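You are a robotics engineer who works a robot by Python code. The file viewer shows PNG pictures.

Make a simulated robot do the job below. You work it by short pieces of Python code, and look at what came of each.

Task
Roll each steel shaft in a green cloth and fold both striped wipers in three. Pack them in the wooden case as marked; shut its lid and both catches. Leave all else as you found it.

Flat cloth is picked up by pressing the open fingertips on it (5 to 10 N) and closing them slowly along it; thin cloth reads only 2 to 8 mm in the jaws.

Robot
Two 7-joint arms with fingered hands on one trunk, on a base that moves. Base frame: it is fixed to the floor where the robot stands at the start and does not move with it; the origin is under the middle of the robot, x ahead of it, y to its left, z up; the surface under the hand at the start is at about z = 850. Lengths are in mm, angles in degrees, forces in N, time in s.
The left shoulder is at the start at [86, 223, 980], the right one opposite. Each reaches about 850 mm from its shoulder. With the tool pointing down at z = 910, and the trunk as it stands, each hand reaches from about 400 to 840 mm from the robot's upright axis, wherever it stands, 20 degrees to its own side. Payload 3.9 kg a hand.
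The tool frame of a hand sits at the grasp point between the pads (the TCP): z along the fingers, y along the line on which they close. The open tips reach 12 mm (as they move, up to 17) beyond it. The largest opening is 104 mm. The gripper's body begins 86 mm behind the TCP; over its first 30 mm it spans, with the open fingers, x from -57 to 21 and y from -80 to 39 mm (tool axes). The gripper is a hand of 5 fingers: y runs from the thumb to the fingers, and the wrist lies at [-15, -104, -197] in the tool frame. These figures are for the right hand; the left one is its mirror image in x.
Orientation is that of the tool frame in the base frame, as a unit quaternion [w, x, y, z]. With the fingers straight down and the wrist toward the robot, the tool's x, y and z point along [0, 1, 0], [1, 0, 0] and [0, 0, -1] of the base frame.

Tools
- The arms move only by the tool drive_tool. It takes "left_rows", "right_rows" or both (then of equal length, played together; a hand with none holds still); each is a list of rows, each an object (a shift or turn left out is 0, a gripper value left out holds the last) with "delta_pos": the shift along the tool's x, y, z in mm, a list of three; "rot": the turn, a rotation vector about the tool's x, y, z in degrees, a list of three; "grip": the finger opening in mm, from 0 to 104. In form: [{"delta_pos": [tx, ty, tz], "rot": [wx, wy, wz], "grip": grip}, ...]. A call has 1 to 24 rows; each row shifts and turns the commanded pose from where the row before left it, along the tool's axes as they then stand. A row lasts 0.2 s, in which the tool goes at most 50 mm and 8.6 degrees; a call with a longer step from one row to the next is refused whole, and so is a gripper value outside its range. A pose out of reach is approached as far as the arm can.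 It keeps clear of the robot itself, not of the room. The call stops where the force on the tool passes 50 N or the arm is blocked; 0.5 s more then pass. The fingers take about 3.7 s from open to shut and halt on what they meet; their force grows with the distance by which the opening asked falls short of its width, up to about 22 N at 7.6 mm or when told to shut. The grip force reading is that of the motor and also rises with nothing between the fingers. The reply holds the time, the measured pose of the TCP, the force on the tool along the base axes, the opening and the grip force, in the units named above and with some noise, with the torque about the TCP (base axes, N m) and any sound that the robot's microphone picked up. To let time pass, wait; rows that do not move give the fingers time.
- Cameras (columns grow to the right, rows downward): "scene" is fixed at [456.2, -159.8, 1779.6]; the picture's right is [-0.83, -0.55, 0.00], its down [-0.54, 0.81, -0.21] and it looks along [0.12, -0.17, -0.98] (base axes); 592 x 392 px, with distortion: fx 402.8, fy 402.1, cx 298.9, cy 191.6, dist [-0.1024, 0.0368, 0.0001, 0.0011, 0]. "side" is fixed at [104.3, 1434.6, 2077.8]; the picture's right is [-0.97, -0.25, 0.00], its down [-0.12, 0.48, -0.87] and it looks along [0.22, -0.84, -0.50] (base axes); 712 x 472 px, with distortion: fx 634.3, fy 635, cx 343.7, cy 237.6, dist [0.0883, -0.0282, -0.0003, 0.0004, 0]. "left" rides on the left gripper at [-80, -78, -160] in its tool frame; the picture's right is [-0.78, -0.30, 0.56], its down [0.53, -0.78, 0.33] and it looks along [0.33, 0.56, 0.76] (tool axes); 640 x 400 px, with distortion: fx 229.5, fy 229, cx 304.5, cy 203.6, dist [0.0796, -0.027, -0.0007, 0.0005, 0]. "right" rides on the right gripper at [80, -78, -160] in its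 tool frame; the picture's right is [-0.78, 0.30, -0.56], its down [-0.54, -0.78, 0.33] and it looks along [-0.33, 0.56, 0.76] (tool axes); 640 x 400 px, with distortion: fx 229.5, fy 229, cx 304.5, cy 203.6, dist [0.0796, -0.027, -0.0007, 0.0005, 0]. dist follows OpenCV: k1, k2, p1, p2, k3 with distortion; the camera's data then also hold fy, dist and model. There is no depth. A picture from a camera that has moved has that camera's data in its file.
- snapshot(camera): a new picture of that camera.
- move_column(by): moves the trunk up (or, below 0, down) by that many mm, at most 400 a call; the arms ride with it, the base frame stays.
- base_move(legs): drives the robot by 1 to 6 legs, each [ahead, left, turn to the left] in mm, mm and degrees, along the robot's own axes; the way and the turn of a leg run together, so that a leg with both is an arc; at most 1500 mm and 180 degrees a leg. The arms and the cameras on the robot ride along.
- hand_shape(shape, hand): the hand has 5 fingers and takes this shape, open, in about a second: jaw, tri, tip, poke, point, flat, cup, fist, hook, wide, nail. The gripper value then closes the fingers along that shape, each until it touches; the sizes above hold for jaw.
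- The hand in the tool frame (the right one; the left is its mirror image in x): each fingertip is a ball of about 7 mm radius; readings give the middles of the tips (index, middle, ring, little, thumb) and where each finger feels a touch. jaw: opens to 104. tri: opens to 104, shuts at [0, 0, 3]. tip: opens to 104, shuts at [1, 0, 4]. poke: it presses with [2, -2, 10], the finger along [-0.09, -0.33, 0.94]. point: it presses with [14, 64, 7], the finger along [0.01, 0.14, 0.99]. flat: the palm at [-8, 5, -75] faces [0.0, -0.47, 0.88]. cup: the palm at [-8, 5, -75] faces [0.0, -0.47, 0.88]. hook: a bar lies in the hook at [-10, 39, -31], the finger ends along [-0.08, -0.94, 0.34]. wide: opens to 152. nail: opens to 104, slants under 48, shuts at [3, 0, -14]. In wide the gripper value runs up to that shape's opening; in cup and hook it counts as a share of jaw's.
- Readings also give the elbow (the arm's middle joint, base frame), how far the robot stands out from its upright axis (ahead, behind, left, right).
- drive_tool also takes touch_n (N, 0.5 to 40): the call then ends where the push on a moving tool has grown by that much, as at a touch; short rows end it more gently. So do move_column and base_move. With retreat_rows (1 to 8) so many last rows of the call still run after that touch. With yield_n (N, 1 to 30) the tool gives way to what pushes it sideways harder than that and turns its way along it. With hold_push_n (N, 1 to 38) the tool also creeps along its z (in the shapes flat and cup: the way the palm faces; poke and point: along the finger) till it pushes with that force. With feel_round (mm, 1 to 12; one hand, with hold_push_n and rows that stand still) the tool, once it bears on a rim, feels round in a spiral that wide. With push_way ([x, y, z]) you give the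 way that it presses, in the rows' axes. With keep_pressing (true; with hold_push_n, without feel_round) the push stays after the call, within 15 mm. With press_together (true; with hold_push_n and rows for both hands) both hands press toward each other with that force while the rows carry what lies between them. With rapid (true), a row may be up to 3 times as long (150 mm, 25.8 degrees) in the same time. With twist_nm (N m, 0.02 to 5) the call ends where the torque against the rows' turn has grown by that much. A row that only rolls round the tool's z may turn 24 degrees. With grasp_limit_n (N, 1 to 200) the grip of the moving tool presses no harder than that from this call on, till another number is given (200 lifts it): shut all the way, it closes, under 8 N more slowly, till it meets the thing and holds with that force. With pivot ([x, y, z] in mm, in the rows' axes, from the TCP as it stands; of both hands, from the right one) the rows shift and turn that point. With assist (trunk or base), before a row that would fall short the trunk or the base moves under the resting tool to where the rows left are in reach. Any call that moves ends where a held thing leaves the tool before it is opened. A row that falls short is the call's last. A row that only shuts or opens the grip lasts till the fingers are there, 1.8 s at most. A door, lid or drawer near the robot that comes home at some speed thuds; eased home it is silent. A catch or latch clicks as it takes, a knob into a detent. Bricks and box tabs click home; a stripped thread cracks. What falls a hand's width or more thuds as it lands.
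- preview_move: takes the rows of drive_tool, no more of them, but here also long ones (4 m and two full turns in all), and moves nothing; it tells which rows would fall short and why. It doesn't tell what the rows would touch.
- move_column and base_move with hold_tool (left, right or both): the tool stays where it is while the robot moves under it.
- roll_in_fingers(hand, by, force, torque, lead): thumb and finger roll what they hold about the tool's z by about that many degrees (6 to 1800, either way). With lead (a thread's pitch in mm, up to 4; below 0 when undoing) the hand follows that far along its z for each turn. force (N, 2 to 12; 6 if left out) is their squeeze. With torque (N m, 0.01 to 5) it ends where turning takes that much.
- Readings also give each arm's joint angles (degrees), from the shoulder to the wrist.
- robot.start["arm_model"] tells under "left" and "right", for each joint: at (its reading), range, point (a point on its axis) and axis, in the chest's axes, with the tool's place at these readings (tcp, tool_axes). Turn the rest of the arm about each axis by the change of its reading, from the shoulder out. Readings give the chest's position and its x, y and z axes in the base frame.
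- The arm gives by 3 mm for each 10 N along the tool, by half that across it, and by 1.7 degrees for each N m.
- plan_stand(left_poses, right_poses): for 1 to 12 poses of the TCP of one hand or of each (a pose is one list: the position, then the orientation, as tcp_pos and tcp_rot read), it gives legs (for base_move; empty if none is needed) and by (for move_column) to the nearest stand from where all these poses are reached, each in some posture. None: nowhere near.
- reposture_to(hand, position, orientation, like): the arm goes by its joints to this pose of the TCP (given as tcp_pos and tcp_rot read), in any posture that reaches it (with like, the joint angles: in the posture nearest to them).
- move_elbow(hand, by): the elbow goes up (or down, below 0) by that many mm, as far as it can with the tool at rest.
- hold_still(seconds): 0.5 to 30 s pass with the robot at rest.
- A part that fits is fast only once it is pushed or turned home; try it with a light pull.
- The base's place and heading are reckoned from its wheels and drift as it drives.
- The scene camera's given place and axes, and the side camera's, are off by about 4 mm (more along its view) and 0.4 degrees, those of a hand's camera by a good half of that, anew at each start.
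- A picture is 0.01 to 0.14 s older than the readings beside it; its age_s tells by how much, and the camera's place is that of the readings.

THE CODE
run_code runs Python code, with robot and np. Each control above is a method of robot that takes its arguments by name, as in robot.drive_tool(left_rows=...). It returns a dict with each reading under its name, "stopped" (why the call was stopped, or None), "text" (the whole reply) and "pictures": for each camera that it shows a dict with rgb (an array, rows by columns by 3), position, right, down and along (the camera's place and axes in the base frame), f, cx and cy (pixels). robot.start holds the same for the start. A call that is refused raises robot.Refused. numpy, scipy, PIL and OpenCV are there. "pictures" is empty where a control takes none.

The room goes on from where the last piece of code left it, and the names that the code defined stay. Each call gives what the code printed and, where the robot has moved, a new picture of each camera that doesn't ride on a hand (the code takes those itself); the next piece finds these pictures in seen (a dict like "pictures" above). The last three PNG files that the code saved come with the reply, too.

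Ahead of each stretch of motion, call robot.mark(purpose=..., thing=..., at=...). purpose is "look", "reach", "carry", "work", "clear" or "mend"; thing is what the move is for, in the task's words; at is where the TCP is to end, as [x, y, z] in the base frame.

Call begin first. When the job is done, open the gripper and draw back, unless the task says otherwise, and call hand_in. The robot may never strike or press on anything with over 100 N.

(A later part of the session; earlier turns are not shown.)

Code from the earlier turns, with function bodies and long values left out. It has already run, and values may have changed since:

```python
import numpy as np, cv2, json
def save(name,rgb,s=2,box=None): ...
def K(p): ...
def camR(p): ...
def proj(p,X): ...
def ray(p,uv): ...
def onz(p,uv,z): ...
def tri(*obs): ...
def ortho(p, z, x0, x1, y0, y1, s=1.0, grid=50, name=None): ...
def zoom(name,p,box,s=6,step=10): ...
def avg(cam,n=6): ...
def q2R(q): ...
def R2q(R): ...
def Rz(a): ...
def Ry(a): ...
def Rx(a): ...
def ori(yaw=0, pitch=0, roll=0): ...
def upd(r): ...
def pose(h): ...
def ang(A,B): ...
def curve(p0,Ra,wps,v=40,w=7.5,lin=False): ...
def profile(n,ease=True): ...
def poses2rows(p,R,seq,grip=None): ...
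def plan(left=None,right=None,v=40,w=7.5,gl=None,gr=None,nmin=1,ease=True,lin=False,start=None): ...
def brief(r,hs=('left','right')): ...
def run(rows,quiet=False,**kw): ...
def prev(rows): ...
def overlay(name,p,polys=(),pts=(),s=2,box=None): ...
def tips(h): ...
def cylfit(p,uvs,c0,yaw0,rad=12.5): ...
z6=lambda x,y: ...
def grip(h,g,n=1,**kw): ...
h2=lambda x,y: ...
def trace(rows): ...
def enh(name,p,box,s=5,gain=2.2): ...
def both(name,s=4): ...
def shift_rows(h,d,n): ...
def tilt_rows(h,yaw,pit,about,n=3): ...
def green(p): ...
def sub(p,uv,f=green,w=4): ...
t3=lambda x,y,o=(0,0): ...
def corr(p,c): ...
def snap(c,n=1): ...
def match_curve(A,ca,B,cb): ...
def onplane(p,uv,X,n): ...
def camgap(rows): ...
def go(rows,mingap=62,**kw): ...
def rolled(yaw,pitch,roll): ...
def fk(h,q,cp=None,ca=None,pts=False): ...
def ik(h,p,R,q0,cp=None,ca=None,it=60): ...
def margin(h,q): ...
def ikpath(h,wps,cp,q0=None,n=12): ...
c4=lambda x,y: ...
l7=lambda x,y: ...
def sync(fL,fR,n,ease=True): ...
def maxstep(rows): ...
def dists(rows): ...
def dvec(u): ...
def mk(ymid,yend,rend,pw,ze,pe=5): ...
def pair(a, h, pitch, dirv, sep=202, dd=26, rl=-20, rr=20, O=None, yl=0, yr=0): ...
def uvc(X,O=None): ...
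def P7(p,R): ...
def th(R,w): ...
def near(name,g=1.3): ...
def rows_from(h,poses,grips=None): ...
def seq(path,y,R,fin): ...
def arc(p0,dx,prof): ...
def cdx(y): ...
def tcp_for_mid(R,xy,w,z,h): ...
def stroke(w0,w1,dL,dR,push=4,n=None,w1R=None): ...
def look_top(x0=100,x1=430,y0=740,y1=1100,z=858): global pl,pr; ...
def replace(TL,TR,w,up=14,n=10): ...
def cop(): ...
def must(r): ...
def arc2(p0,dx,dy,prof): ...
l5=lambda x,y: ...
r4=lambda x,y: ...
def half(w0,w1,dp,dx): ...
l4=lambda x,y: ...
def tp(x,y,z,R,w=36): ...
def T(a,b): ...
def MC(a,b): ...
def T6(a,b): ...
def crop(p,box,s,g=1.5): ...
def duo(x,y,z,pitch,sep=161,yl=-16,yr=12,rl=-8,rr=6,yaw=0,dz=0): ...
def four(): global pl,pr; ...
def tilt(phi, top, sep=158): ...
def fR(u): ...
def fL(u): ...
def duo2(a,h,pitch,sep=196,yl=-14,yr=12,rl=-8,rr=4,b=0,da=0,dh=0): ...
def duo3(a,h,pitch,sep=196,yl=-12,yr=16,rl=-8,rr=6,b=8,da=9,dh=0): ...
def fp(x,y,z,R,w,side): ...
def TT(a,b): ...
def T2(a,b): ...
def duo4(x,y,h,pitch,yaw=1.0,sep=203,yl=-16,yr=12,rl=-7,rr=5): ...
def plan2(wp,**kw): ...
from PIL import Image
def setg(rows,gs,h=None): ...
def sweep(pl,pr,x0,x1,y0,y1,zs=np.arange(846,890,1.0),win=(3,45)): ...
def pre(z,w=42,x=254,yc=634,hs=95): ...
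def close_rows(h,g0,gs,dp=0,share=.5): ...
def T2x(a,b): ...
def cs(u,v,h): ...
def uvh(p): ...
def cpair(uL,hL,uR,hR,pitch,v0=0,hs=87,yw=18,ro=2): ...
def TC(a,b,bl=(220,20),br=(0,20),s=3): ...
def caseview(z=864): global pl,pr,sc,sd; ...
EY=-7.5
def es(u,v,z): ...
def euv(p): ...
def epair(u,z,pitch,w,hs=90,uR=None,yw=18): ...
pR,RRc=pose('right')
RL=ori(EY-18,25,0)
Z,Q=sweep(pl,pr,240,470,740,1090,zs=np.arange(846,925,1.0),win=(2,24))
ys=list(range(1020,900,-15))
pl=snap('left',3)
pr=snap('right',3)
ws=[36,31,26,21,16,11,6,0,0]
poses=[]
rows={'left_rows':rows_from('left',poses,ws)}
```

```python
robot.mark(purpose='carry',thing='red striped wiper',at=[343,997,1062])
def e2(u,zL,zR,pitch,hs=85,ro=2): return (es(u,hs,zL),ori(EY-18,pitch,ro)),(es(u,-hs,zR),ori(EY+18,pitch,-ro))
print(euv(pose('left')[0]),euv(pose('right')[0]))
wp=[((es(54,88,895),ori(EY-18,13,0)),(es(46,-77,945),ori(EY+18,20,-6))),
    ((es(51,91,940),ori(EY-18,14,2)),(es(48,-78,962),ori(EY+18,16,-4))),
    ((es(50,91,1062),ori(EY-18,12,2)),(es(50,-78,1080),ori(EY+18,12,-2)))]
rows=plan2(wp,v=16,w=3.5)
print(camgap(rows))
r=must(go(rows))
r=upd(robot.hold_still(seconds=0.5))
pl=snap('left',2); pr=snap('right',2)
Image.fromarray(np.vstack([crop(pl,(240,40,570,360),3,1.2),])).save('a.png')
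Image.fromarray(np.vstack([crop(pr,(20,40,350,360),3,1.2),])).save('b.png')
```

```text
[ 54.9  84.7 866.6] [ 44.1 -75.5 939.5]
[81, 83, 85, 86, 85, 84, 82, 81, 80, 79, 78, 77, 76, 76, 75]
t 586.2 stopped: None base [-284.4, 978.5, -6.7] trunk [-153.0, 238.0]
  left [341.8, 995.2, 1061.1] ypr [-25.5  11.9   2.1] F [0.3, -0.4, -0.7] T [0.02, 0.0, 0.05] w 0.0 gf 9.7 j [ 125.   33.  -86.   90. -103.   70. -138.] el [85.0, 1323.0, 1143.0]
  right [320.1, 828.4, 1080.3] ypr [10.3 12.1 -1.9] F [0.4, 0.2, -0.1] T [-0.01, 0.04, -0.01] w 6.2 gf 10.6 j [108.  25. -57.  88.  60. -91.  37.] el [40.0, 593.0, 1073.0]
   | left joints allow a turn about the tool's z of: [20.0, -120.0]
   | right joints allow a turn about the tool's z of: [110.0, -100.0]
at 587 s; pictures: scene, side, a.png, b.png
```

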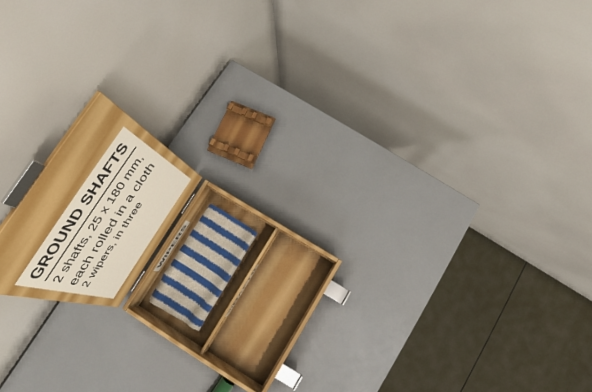

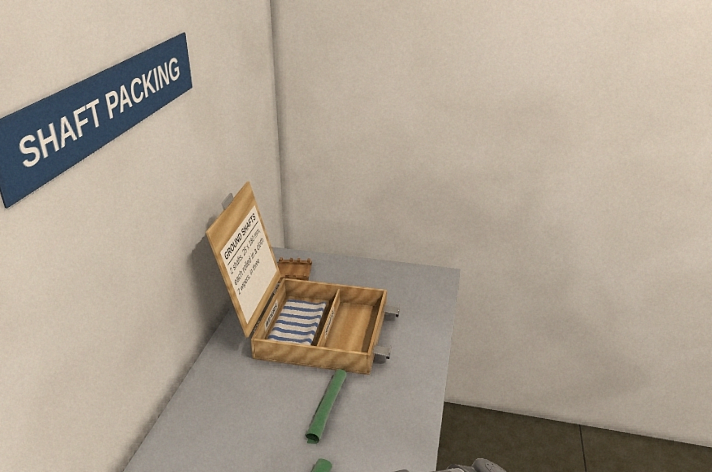

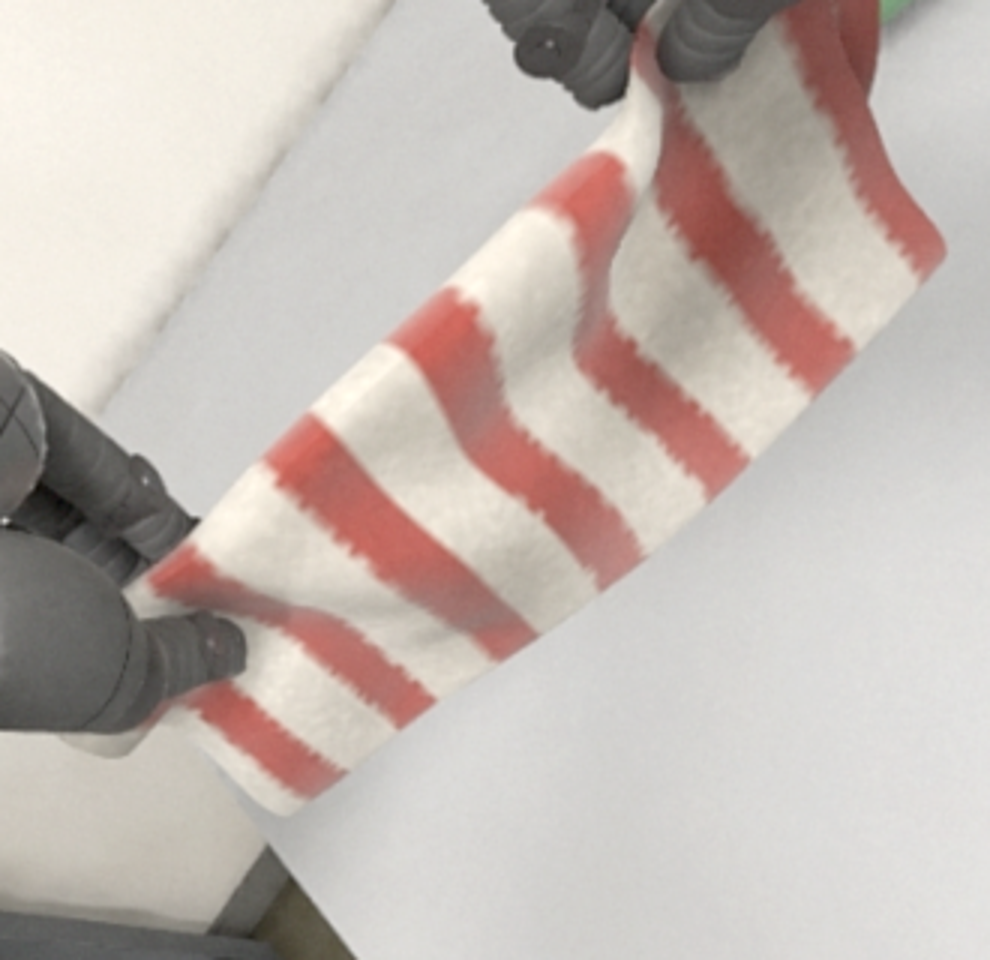

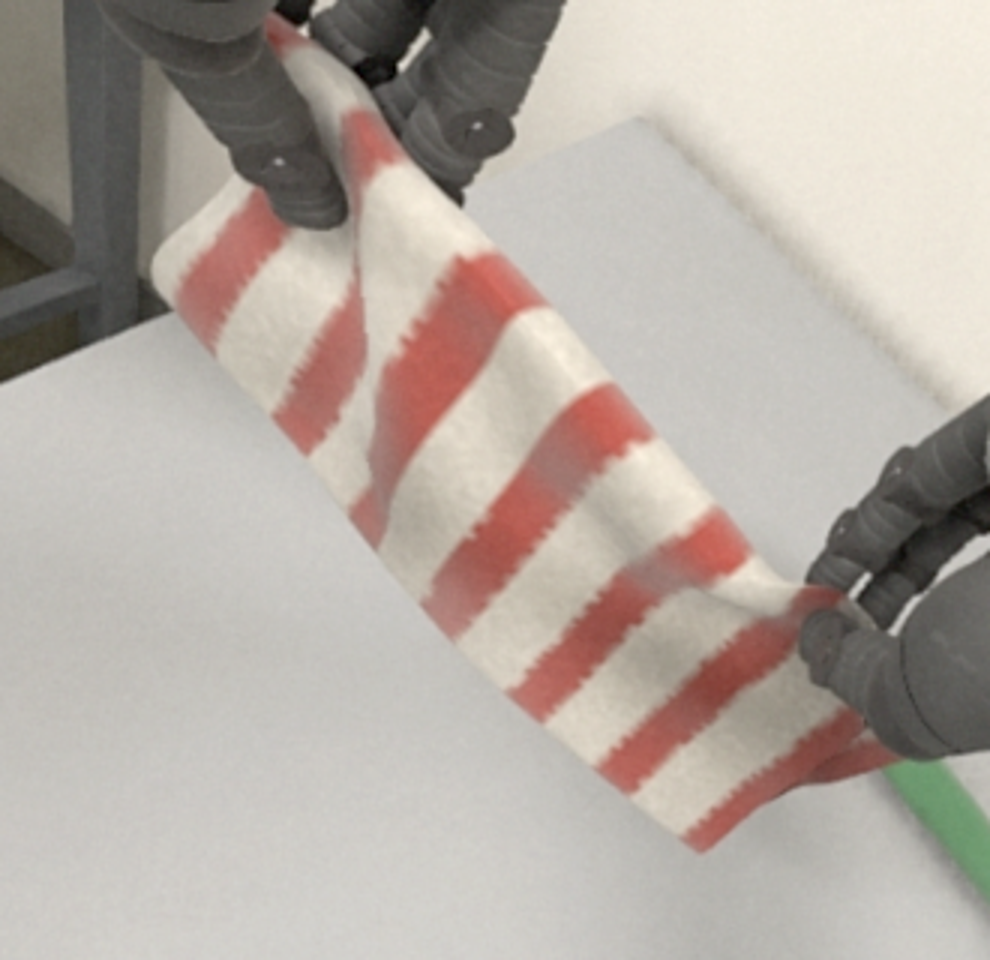

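```python
robot.mark(purpose='carry',thing='red striped wiper',at=[548,42,1062])
r=upd(robot.base_move(legs=[[249,-1051,10.1]])); brief(r)
pl=snap('left',2); pr=snap('right',2)
Image.fromarray(np.vstack([np.asarray(pl['rgb']).astype(np.uint8),np.asarray(pr['rgb']).astype(np.uint8)])).resize((1280,1600),Image.LANCZOS).save('a.png')
a=ortho(pl,920,360,780,-260,160,1.6,grid=25); b=ortho(pr,920,360,780,-260,160,1.6,grid=25)
Image.fromarray(np.hstack([a,b])).save('c.png')
```

```text
t 592.5 stopped: None base [-66.4, -65.2, 3.0] trunk [-153.0, 238.0]
  left [546.2, 55.9, 1061.3] ypr [-15.8  12.    2.2] F [0.3, -0.2, -0.5] T [0.01, 0.01, 0.03] w 0.0 gf 10.3 j [ 125.   33.  -86.   90. -104.   70. -137.] el [239.0, 336.0, 1143.0]
  right [552.2, -112.0, 1080.3] ypr [20.  12.1 -2.1] F [0.8, 0.2, -0.1] T [-0.01, 0.09, 0.04] w 6.2 gf 10.3 j [108.  25. -57.  88.  60. -91.  37.] el [316.0, -392.0, 1073.0]
at 594 s; pictures: scene, side, a.png, c.png
```

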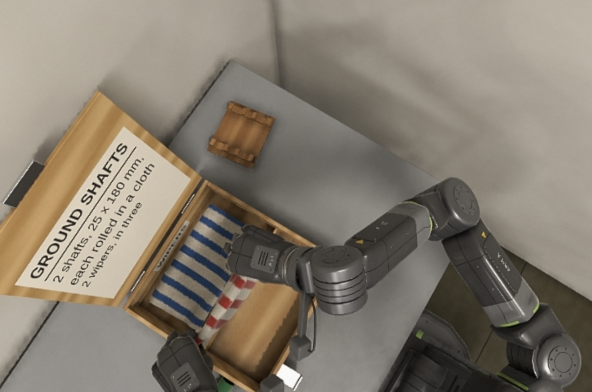

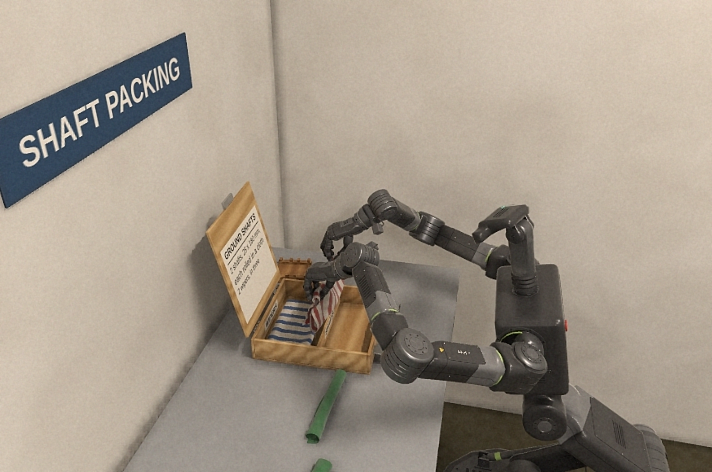

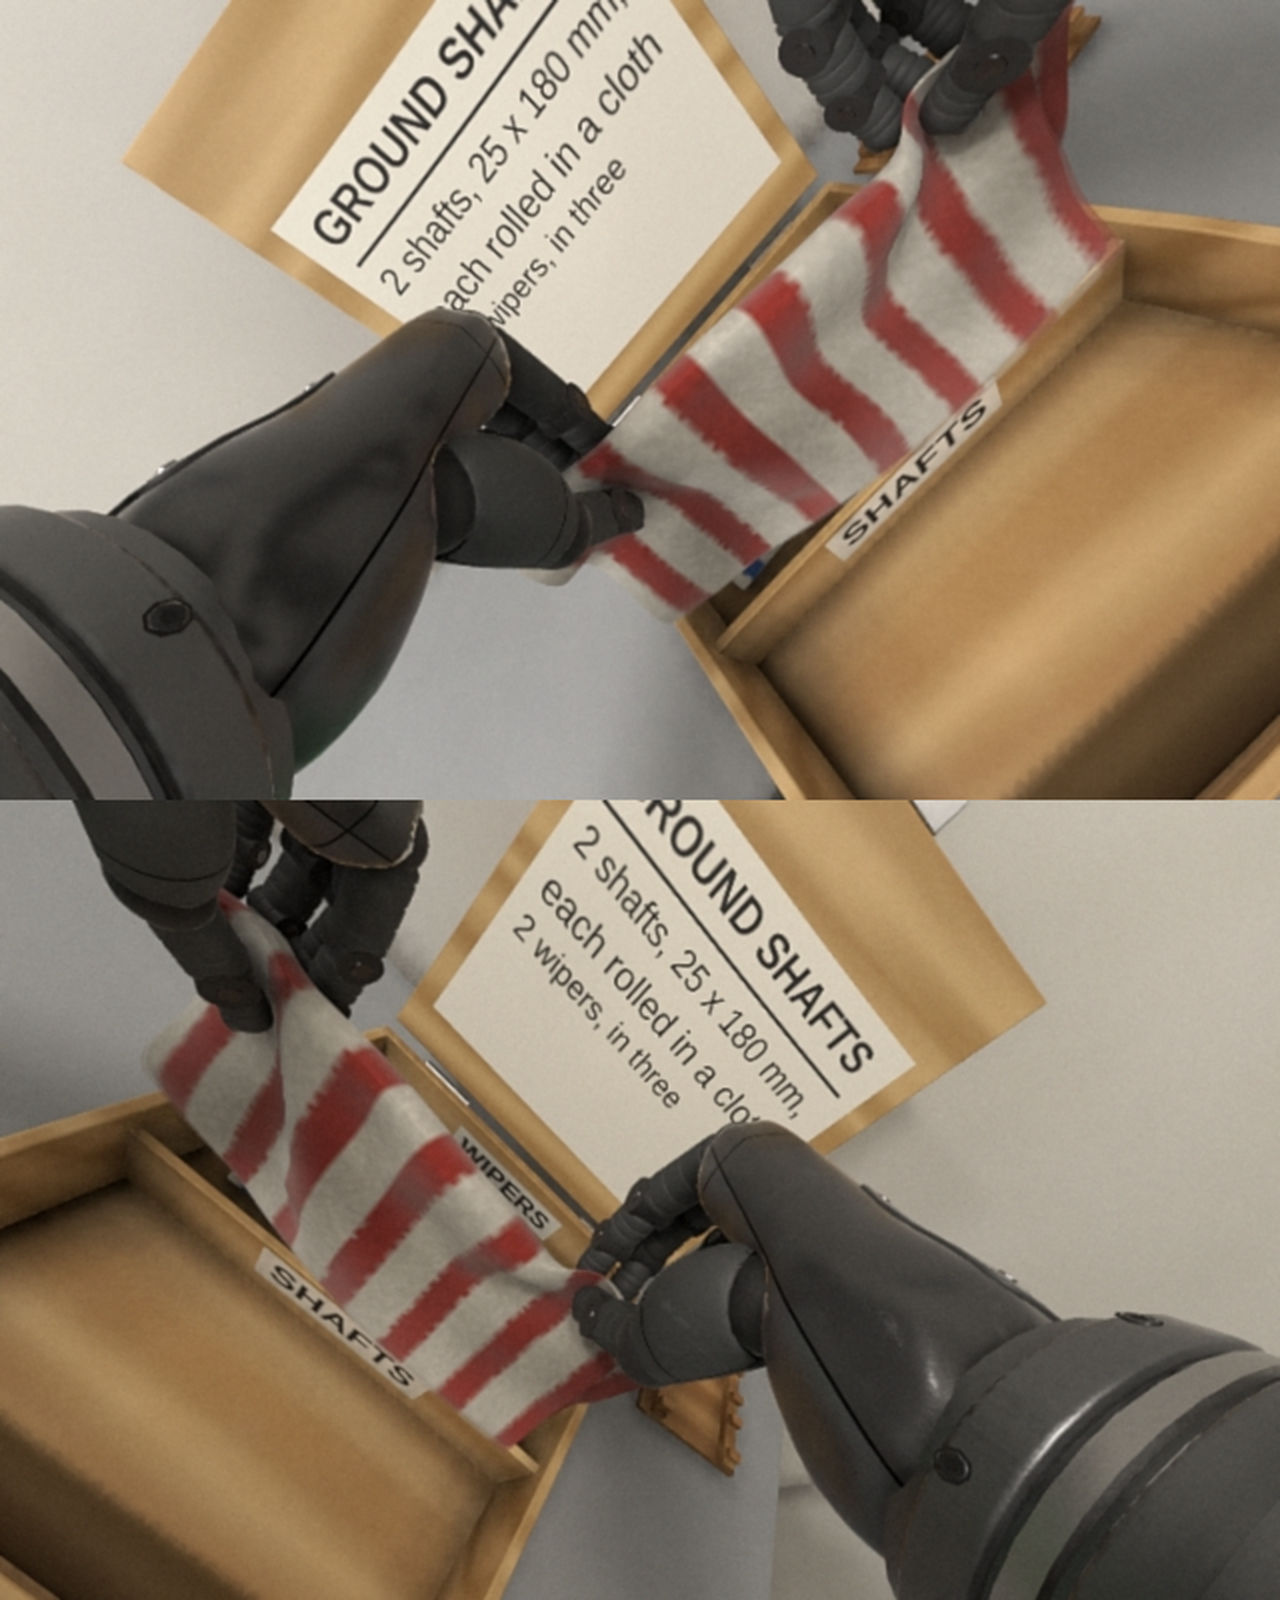

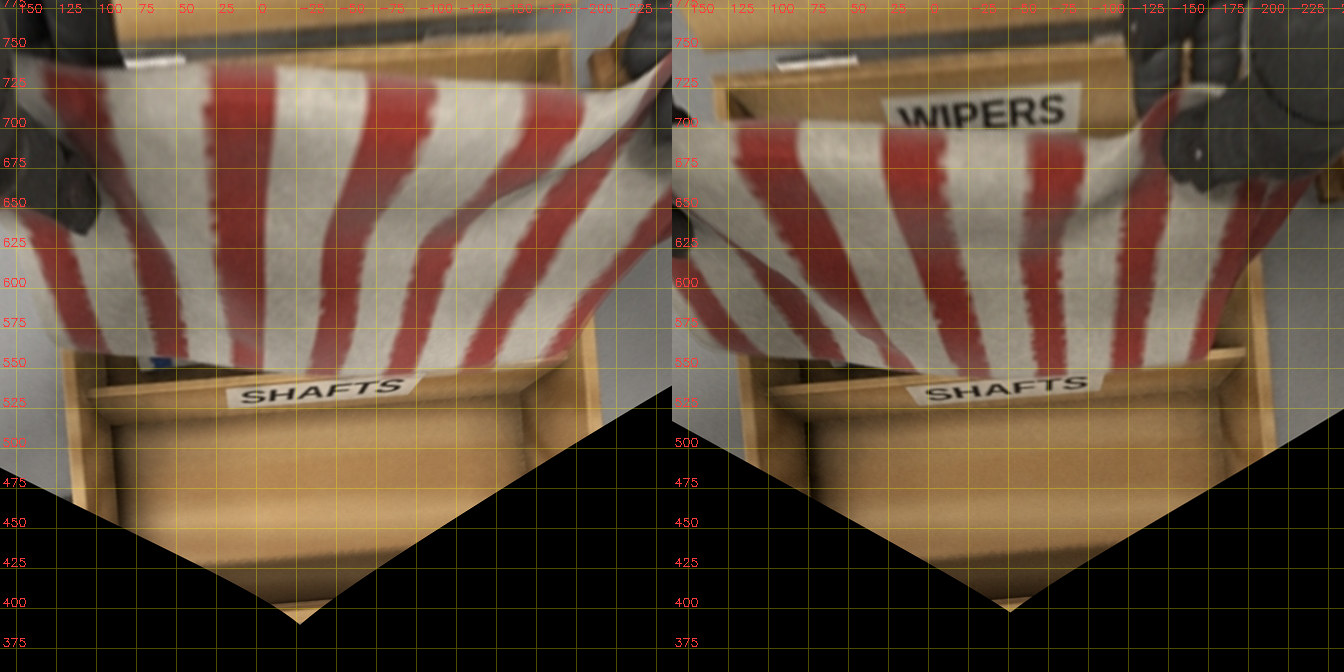

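```python
C0=np.array([555.5,-45,0.]); CY=4.0
for n,a,b in [('div top R',(1123,241),(535,1474)),('div bot R',(1122,298),(495,1484)),('div top L',(722,650),(130,1134)),('div bot L',(758,664),(126,1178)),
   ('cloth BL',(672,622),(143,1060)),('cloth BR',(1119,241),(508,1447)),('s1',(708,595),(186,1108)),('s2',(772,547),(247,1183)),('s3',(840,502),(292,1246)),('s4',(908,447),(343,1306)),('s5',(980,388),(398,1362)),('s6',(1055,310),(459,1408))]:
    X,e=T2x(a,b); print(n,uvh(X),e)
print(uvh(pose('left')[0]),uvh(pose('right')[0]))
```

```text
div top R [  -1.7 -161.4   43.8] [0.5 0.5]
div bot R [  -6.3 -155.8    2.1] [0.2 0.2]
div top L [ -4.8 157.   39.9] [0.1 0.1]
div bot L [ -5.9 157.7  -9.6] [0.3 0.3]
cloth BL [-10.8 144.8 118.9] [1.3 1.3]
cloth BR [ -31.7 -108.1  114.7] [0.8 0.8]
s1 [ -7.5 124.8 105.3] [1.4 1.4]
s2 [-9.8 83.6 94.6] [0.7 0.7]
s3 [-21.2  43.2 100.1] [0.5 0.5]
s4 [-27.3   3.8 102.4] [0.3 0.3]
s5 [-28.9 -36.5  98.7] [0.1 0.1]
s6 [-31.3 -75.4 109.6] [0.6 0.6]
[ -2.2 101.3 202.3] [ -8.  -66.6 221.3]
at 594 s; pictures: none, as the robot has not moved
```

```python
def cp2(uL,hL,uR,hR,pitch,hs=84.5): return cpair(uL,hL,uR,hR,pitch,v0=5,hs=hs)
wp=[cp2(95,182,95,200,14),cp2(160,142,165,160,16),cp2(168,116,174,133,17)]
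rows=plan2(wp,v=18,w=3)
print(camgap(rows),len(rows['left_rows']))
robot.mark(purpose='carry',thing='red striped wiper',at=[float(x) for x in wp[-1][0][0]])
r=must(go(rows))
r=upd(robot.hold_still(seconds=0.6))
pl=snap('left',2); pr=snap('right',2); sd=snap('side',3)
Image.fromarray(np.vstack([crop(pl,(220,20,600,360),3,1.2)])).save('a.png')
Image.fromarray(np.vstack([crop(pr,(0,20,380,360),3,1.2)])).save('c.png')
Image.fromarray(crop(sd,(220,230,400,390),6,1.1)).save('b.png')
```

```text
[74, 75, 75, 76, 77, 78, 78, 79, 80, 80, 81, 82, 82, 82] 14
t 597.9 stopped: None base [-66.4, -65.2, 3.0] trunk [-153.0, 238.0]
  left [716.9, 55.2, 975.5] ypr [-14.3  16.7   2. ] F [0.2, 0.3, -0.6] T [-0.04, -0.01, -0.01] w 0.0 gf 10.0 j [ 112.   15.  -88.   49. -107.   50. -157.] el [299.0, 242.0, 1083.0]
  right [735.6, -111.7, 991.9] ypr [22.2 16.8 -1.7] F [0.6, 0.1, 0.0] T [0.0, 0.06, 0.04] w 6.2 gf 10.1 j [103.  10. -56.  42.  55. -60.   8.] el [337.0, -307.0, 1044.0]
   | left joints allow a turn about the tool's z of: [0.0, -60.0]
   | right joints allow a turn about the tool's z of: [60.0, -20.0]
at 599 s; pictures: scene, side, a.png, c.png, b.png
```

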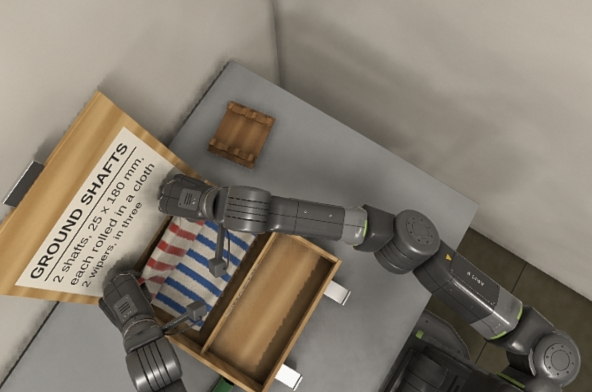

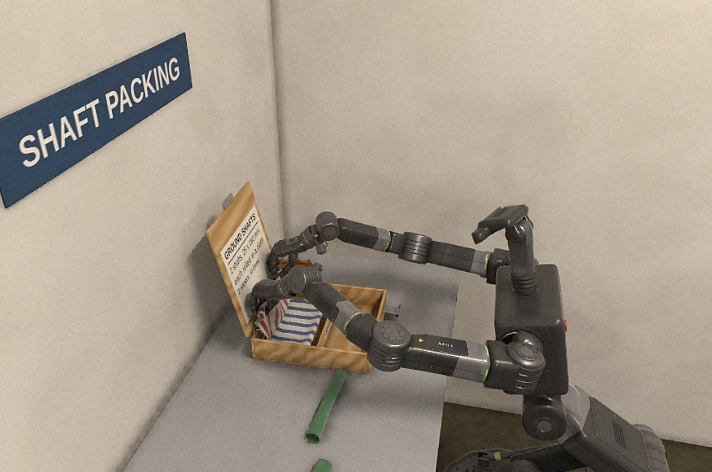

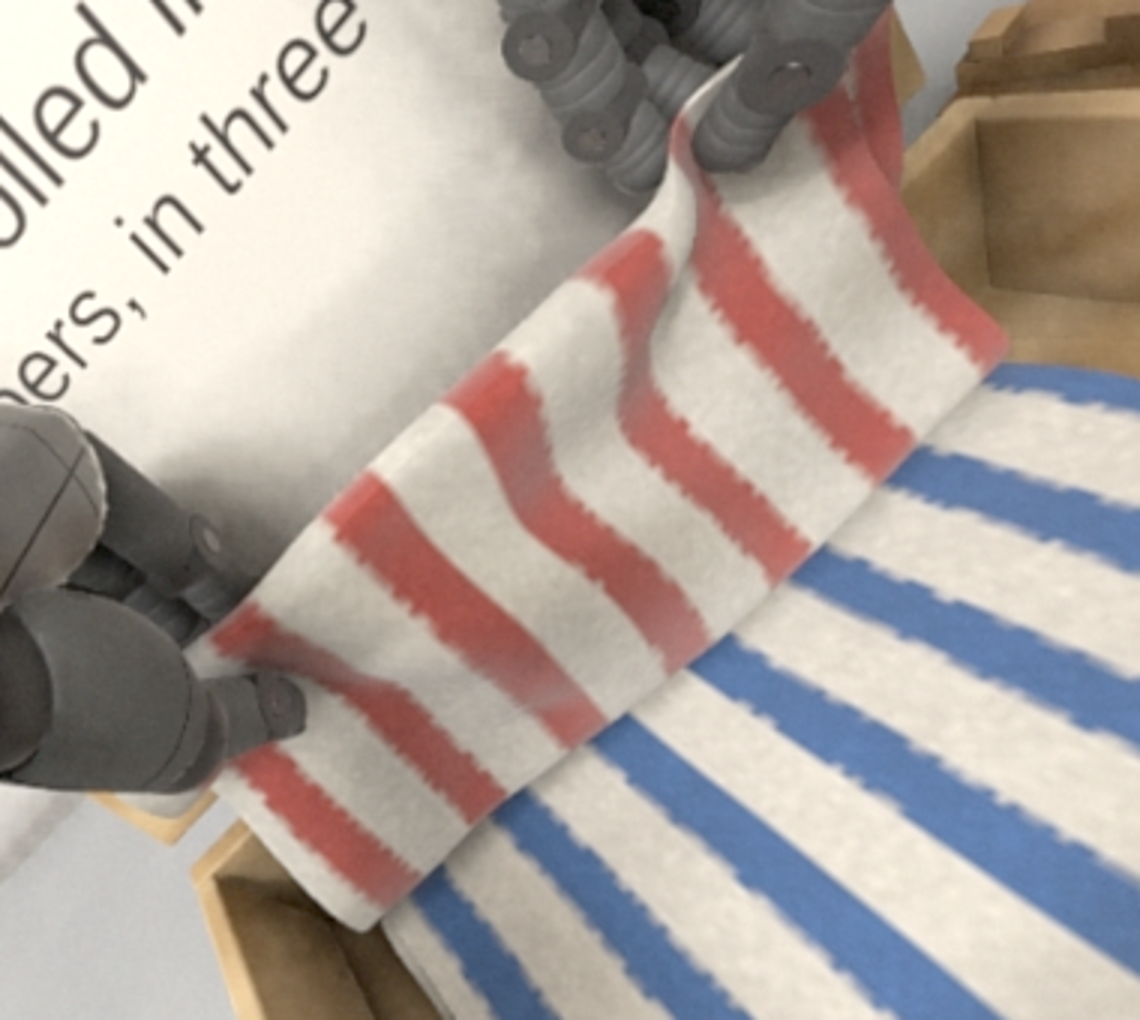

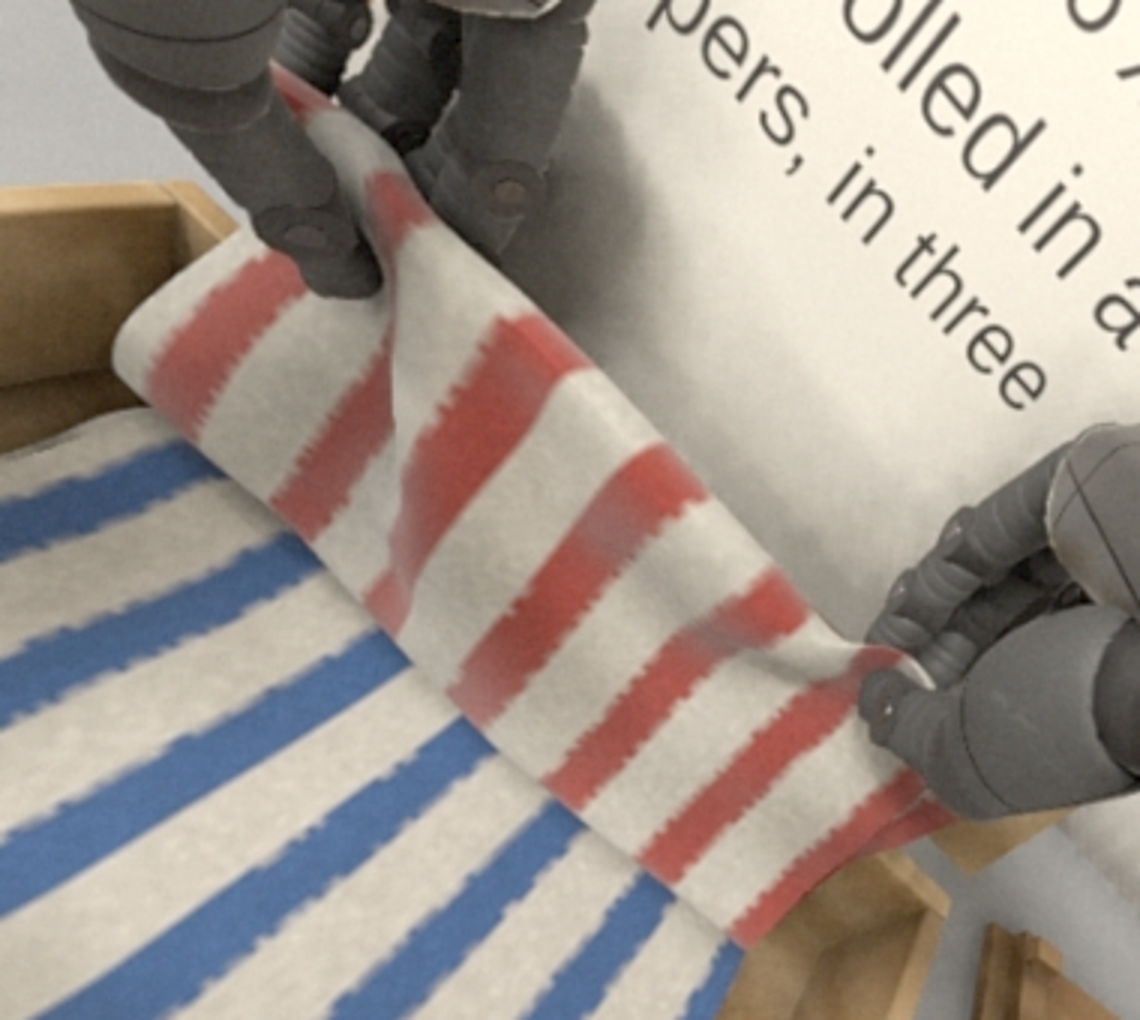

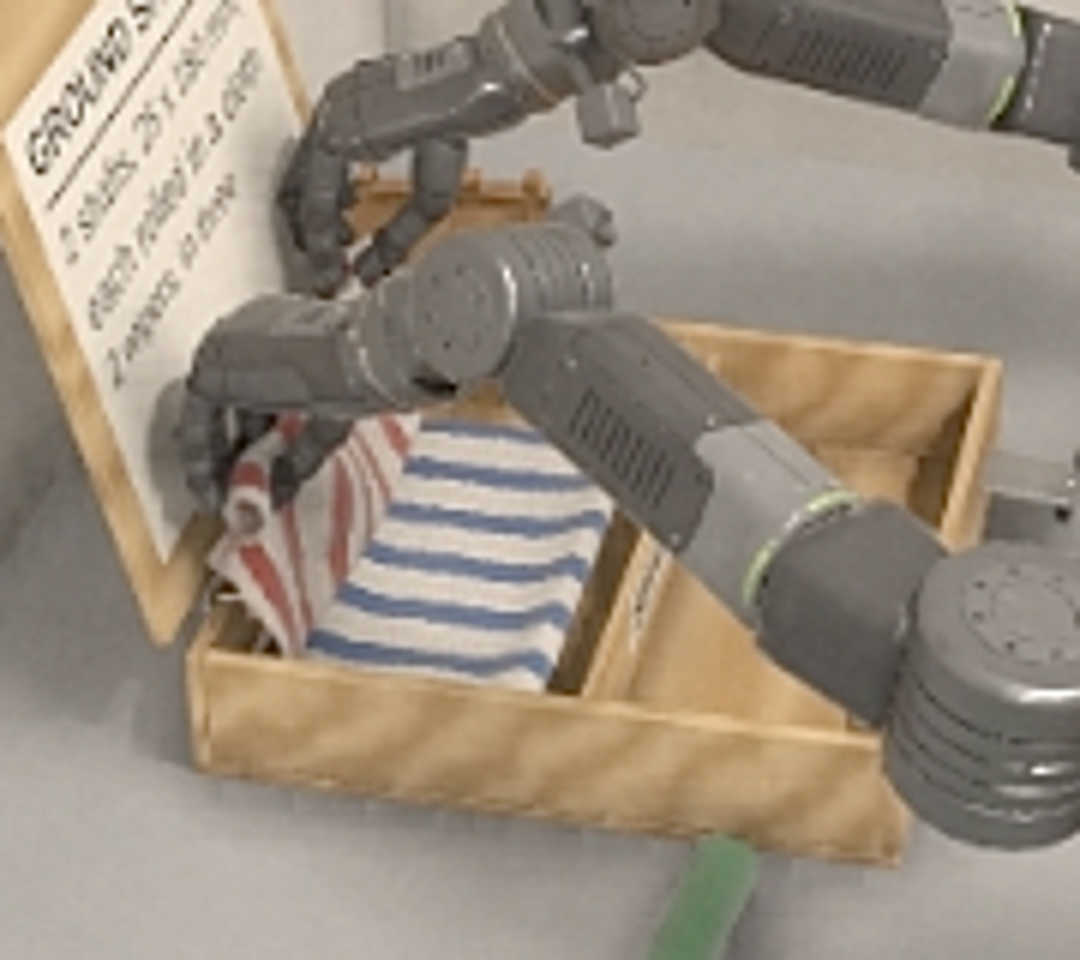

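```python
for a,b in [((360,930),(114,360)),((420,873),(195,442)),((506,790),(310,542)),((606,722),(395,638)),((710,640),(482,727)),((812,548),(580,810)),((918,440),(672,885)),((1008,345),(745,948))]: print(TC(a,b))
print('mid pts')
for a,b in [((275,745),(305,290)),((410,690),(392,350)),((560,480),(570,520)),((650,385),(670,640))]: print(TC(a,b))
print('rim in BL',TC((215,878),(176,203)),'rim in BR',TC((975,115),(925,915)))
```

```text
(array([148.5, 136.6,  29.4]), np.float64(0.7))
(array([151.7, 111.3,  21.3]), np.float64(0.2))
(array([155.1,  72. ,  15.8]), np.float64(0.2))
(array([151.5,  33.2,  12.4]), np.float64(0.3))
(array([147.8,  -6.5,  14.6]), np.float64(0.5))
(array([151.2, -48.2,   9.2]), np.float64(0.9))
(array([151. , -88.2,  15. ]), np.float64(0.8))
(array([ 151.2, -121. ,   19. ]), np.float64(0.3))
mid pts
(array([169.1, 106.2,  89.4]), np.float64(3.0))
(array([144.3,  63.3, 110.9]), np.float64(7.4))
(array([141.3,   5.7, 122.4]), np.float64(2.5))
(array([151.7, -29.1, 107.8]), np.float64(0.8))
rim in BL (array([179.3, 162.7,  58.9]), np.float64(0.2)) rim in BR (array([ 178.3, -155.3,   64.9]), np.float64(1.0))
at 599 s; pictures: none, as the robot has not moved
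```

```python
wp=[cp2(166,105,172,122,17),cp2(146,98,150,116,17),cp2(124,80,126,98,18),cp2(104,58,104,75,18),cp2(88,42,85,55,18)]
rows=plan2(wp,v=9,w=3)
robot.mark(purpose='carry',thing='red striped wiper',at=[float(x) for x in cs(72,89,27)])
r=must(go(rows))
caseview()
```

```text
t 602.3 stopped: None base [-66.4, -65.3, 3.0] trunk [-153.0, 238.0]
  left [636.2, 50.3, 900.6] ypr [-13.8  18.1   2.2] F [0.1, 0.0, -0.4] T [-0.01, -0.02, 0.02] w 0.0 gf 10.1 j [ 107.   29.  -93.   83. -127.   51. -128.] el [273.0, 319.0, 1054.0]
  right [646.0, -119.2, 913.2] ypr [21.7 18.2 -2. ] F [0.4, 0.4, 0.4] T [-0.04, 0.06, 0.0] w 6.2 gf 10.2 j [ 89.  27. -61.  83.  45. -64.  33.] el [310.0, -403.0, 968.0]
   | left joints allow a turn about the tool's z of: [20.0, -110.0]
   | right joints allow a turn about the tool's z of: [110.0, -80.0]
at 602 s; pictures: scene, side, a.png, b.png
```

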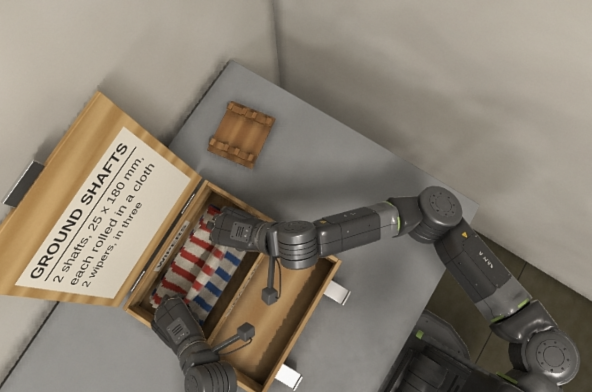

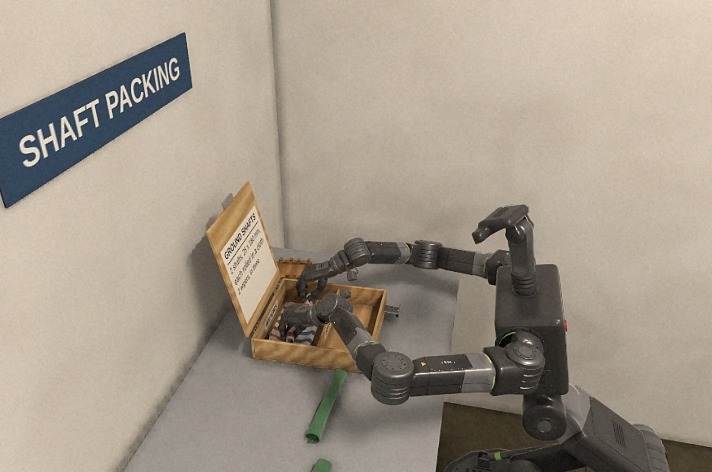

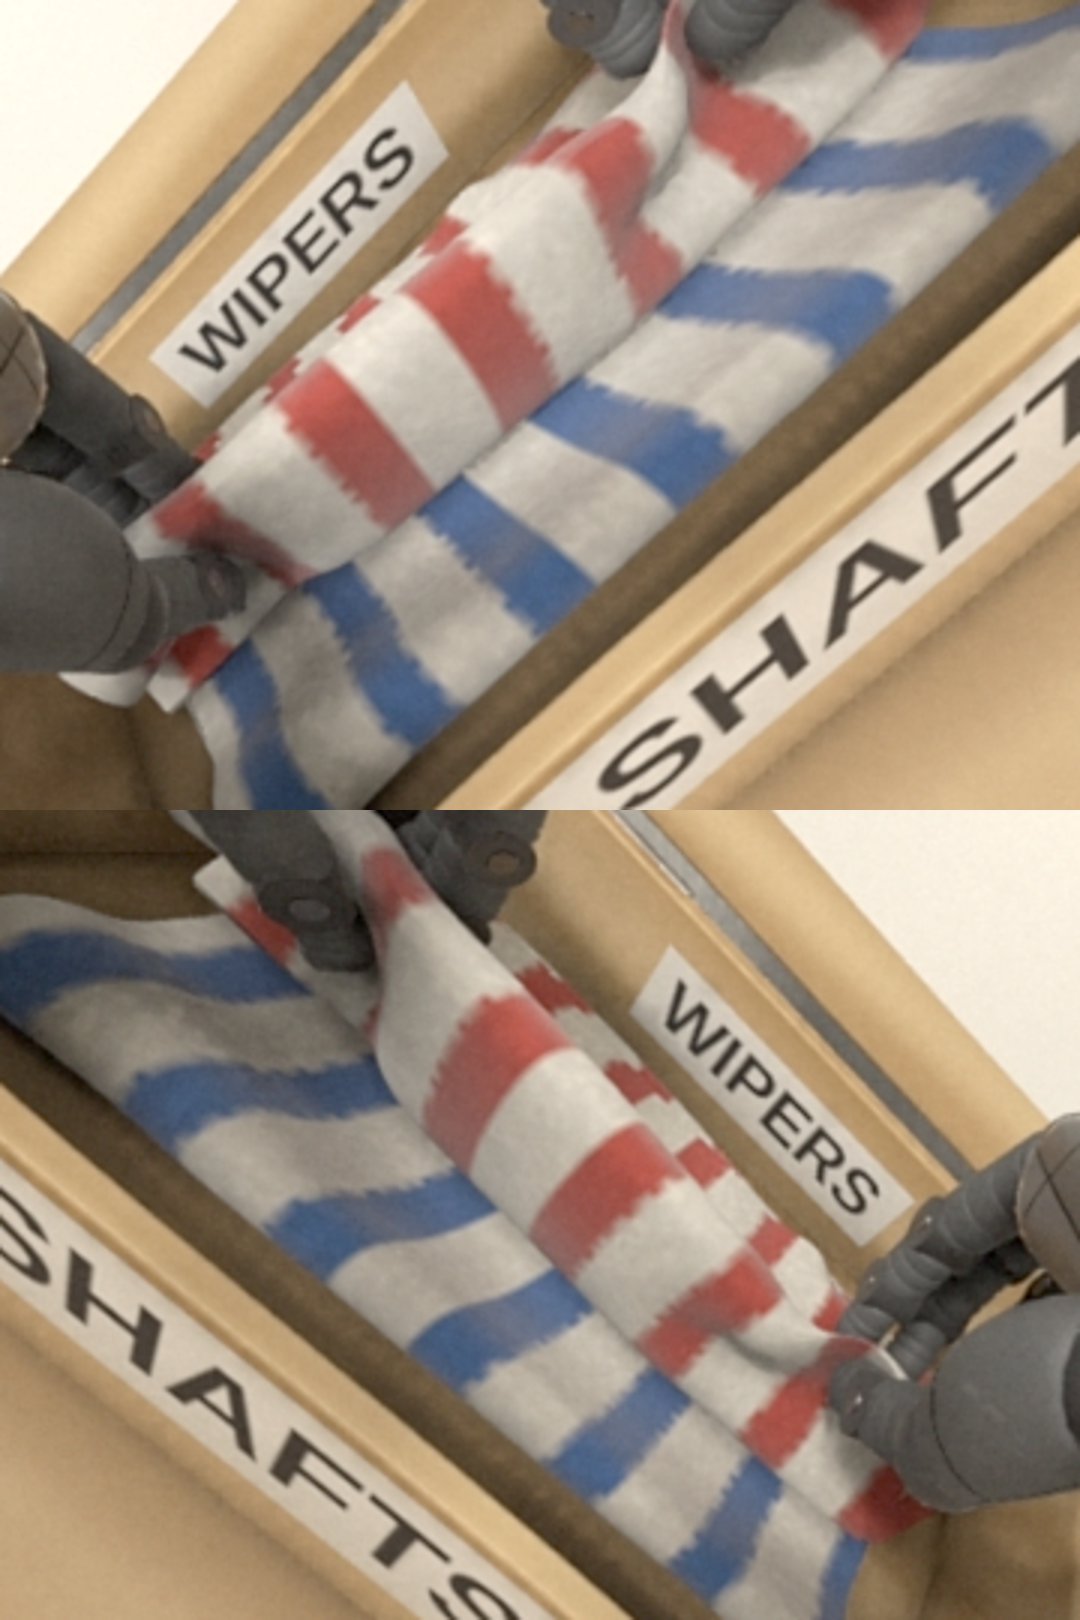

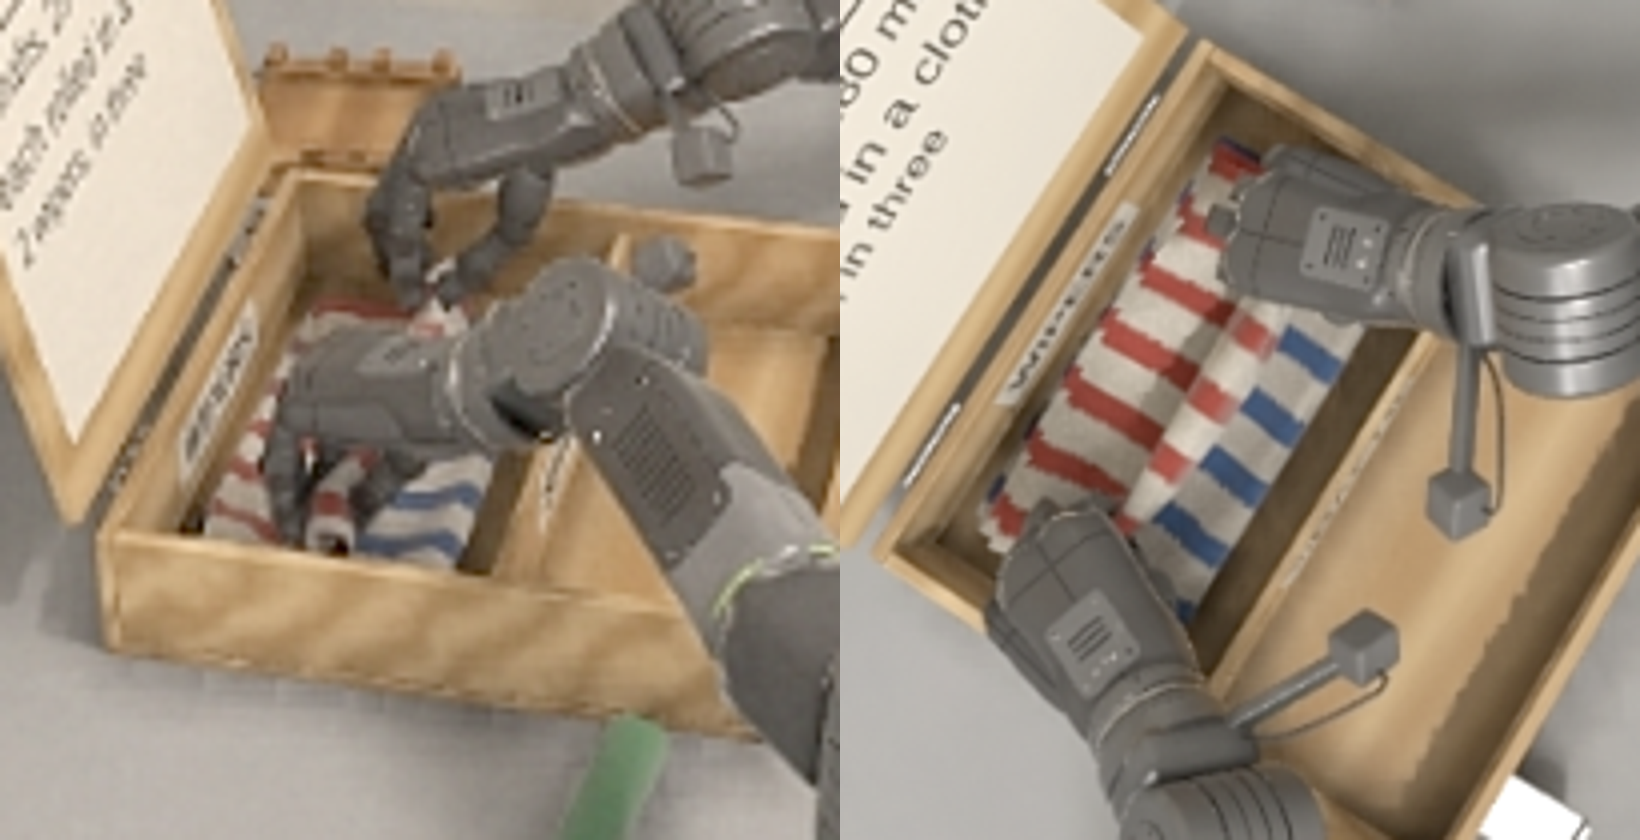

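```python
wp=[cp2(76,33,68,41,19),cp2(66,28,54,33,21)]
rows=plan2(wp,v=7,w=3)
r=must(go(rows,touch_n=5))
caseview()
print(uvh(pose('left')[0]),uvh(pose('right')[0]))
```

```text
t 605.1 stopped: None base [-66.4, -65.2, 3.0] trunk [-153.0, 238.0]
  left [615.6, 48.6, 886.7] ypr [-14.   21.1   1.7] F [0.5, 0.1, -0.1] T [0.02, 0.01, 0.02] w 0.0 gf 10.0 j [ 105.   33.  -93.   91. -136.   51. -120.] el [264.0, 337.0, 1041.0]
  right [614.6, -120.1, 892.1] ypr [22.3 21.2 -2.3] F [0.8, 0.3, -0.6] T [0.03, 0.0, 0.03] w 6.2 gf 10.0 j [ 84.  32. -62.  94.  39. -63.  40.] el [294.0, -429.0, 948.0]
   | left joints allow a turn about the tool's z of: [30.0, -130.0]
   | right joints allow a turn about the tool's z of: [140.0, -110.0]
[66.5 89.2 27.7] [ 53.7 -79.   33.1]
at 605 s; pictures: scene, side, a.png, b.png
```

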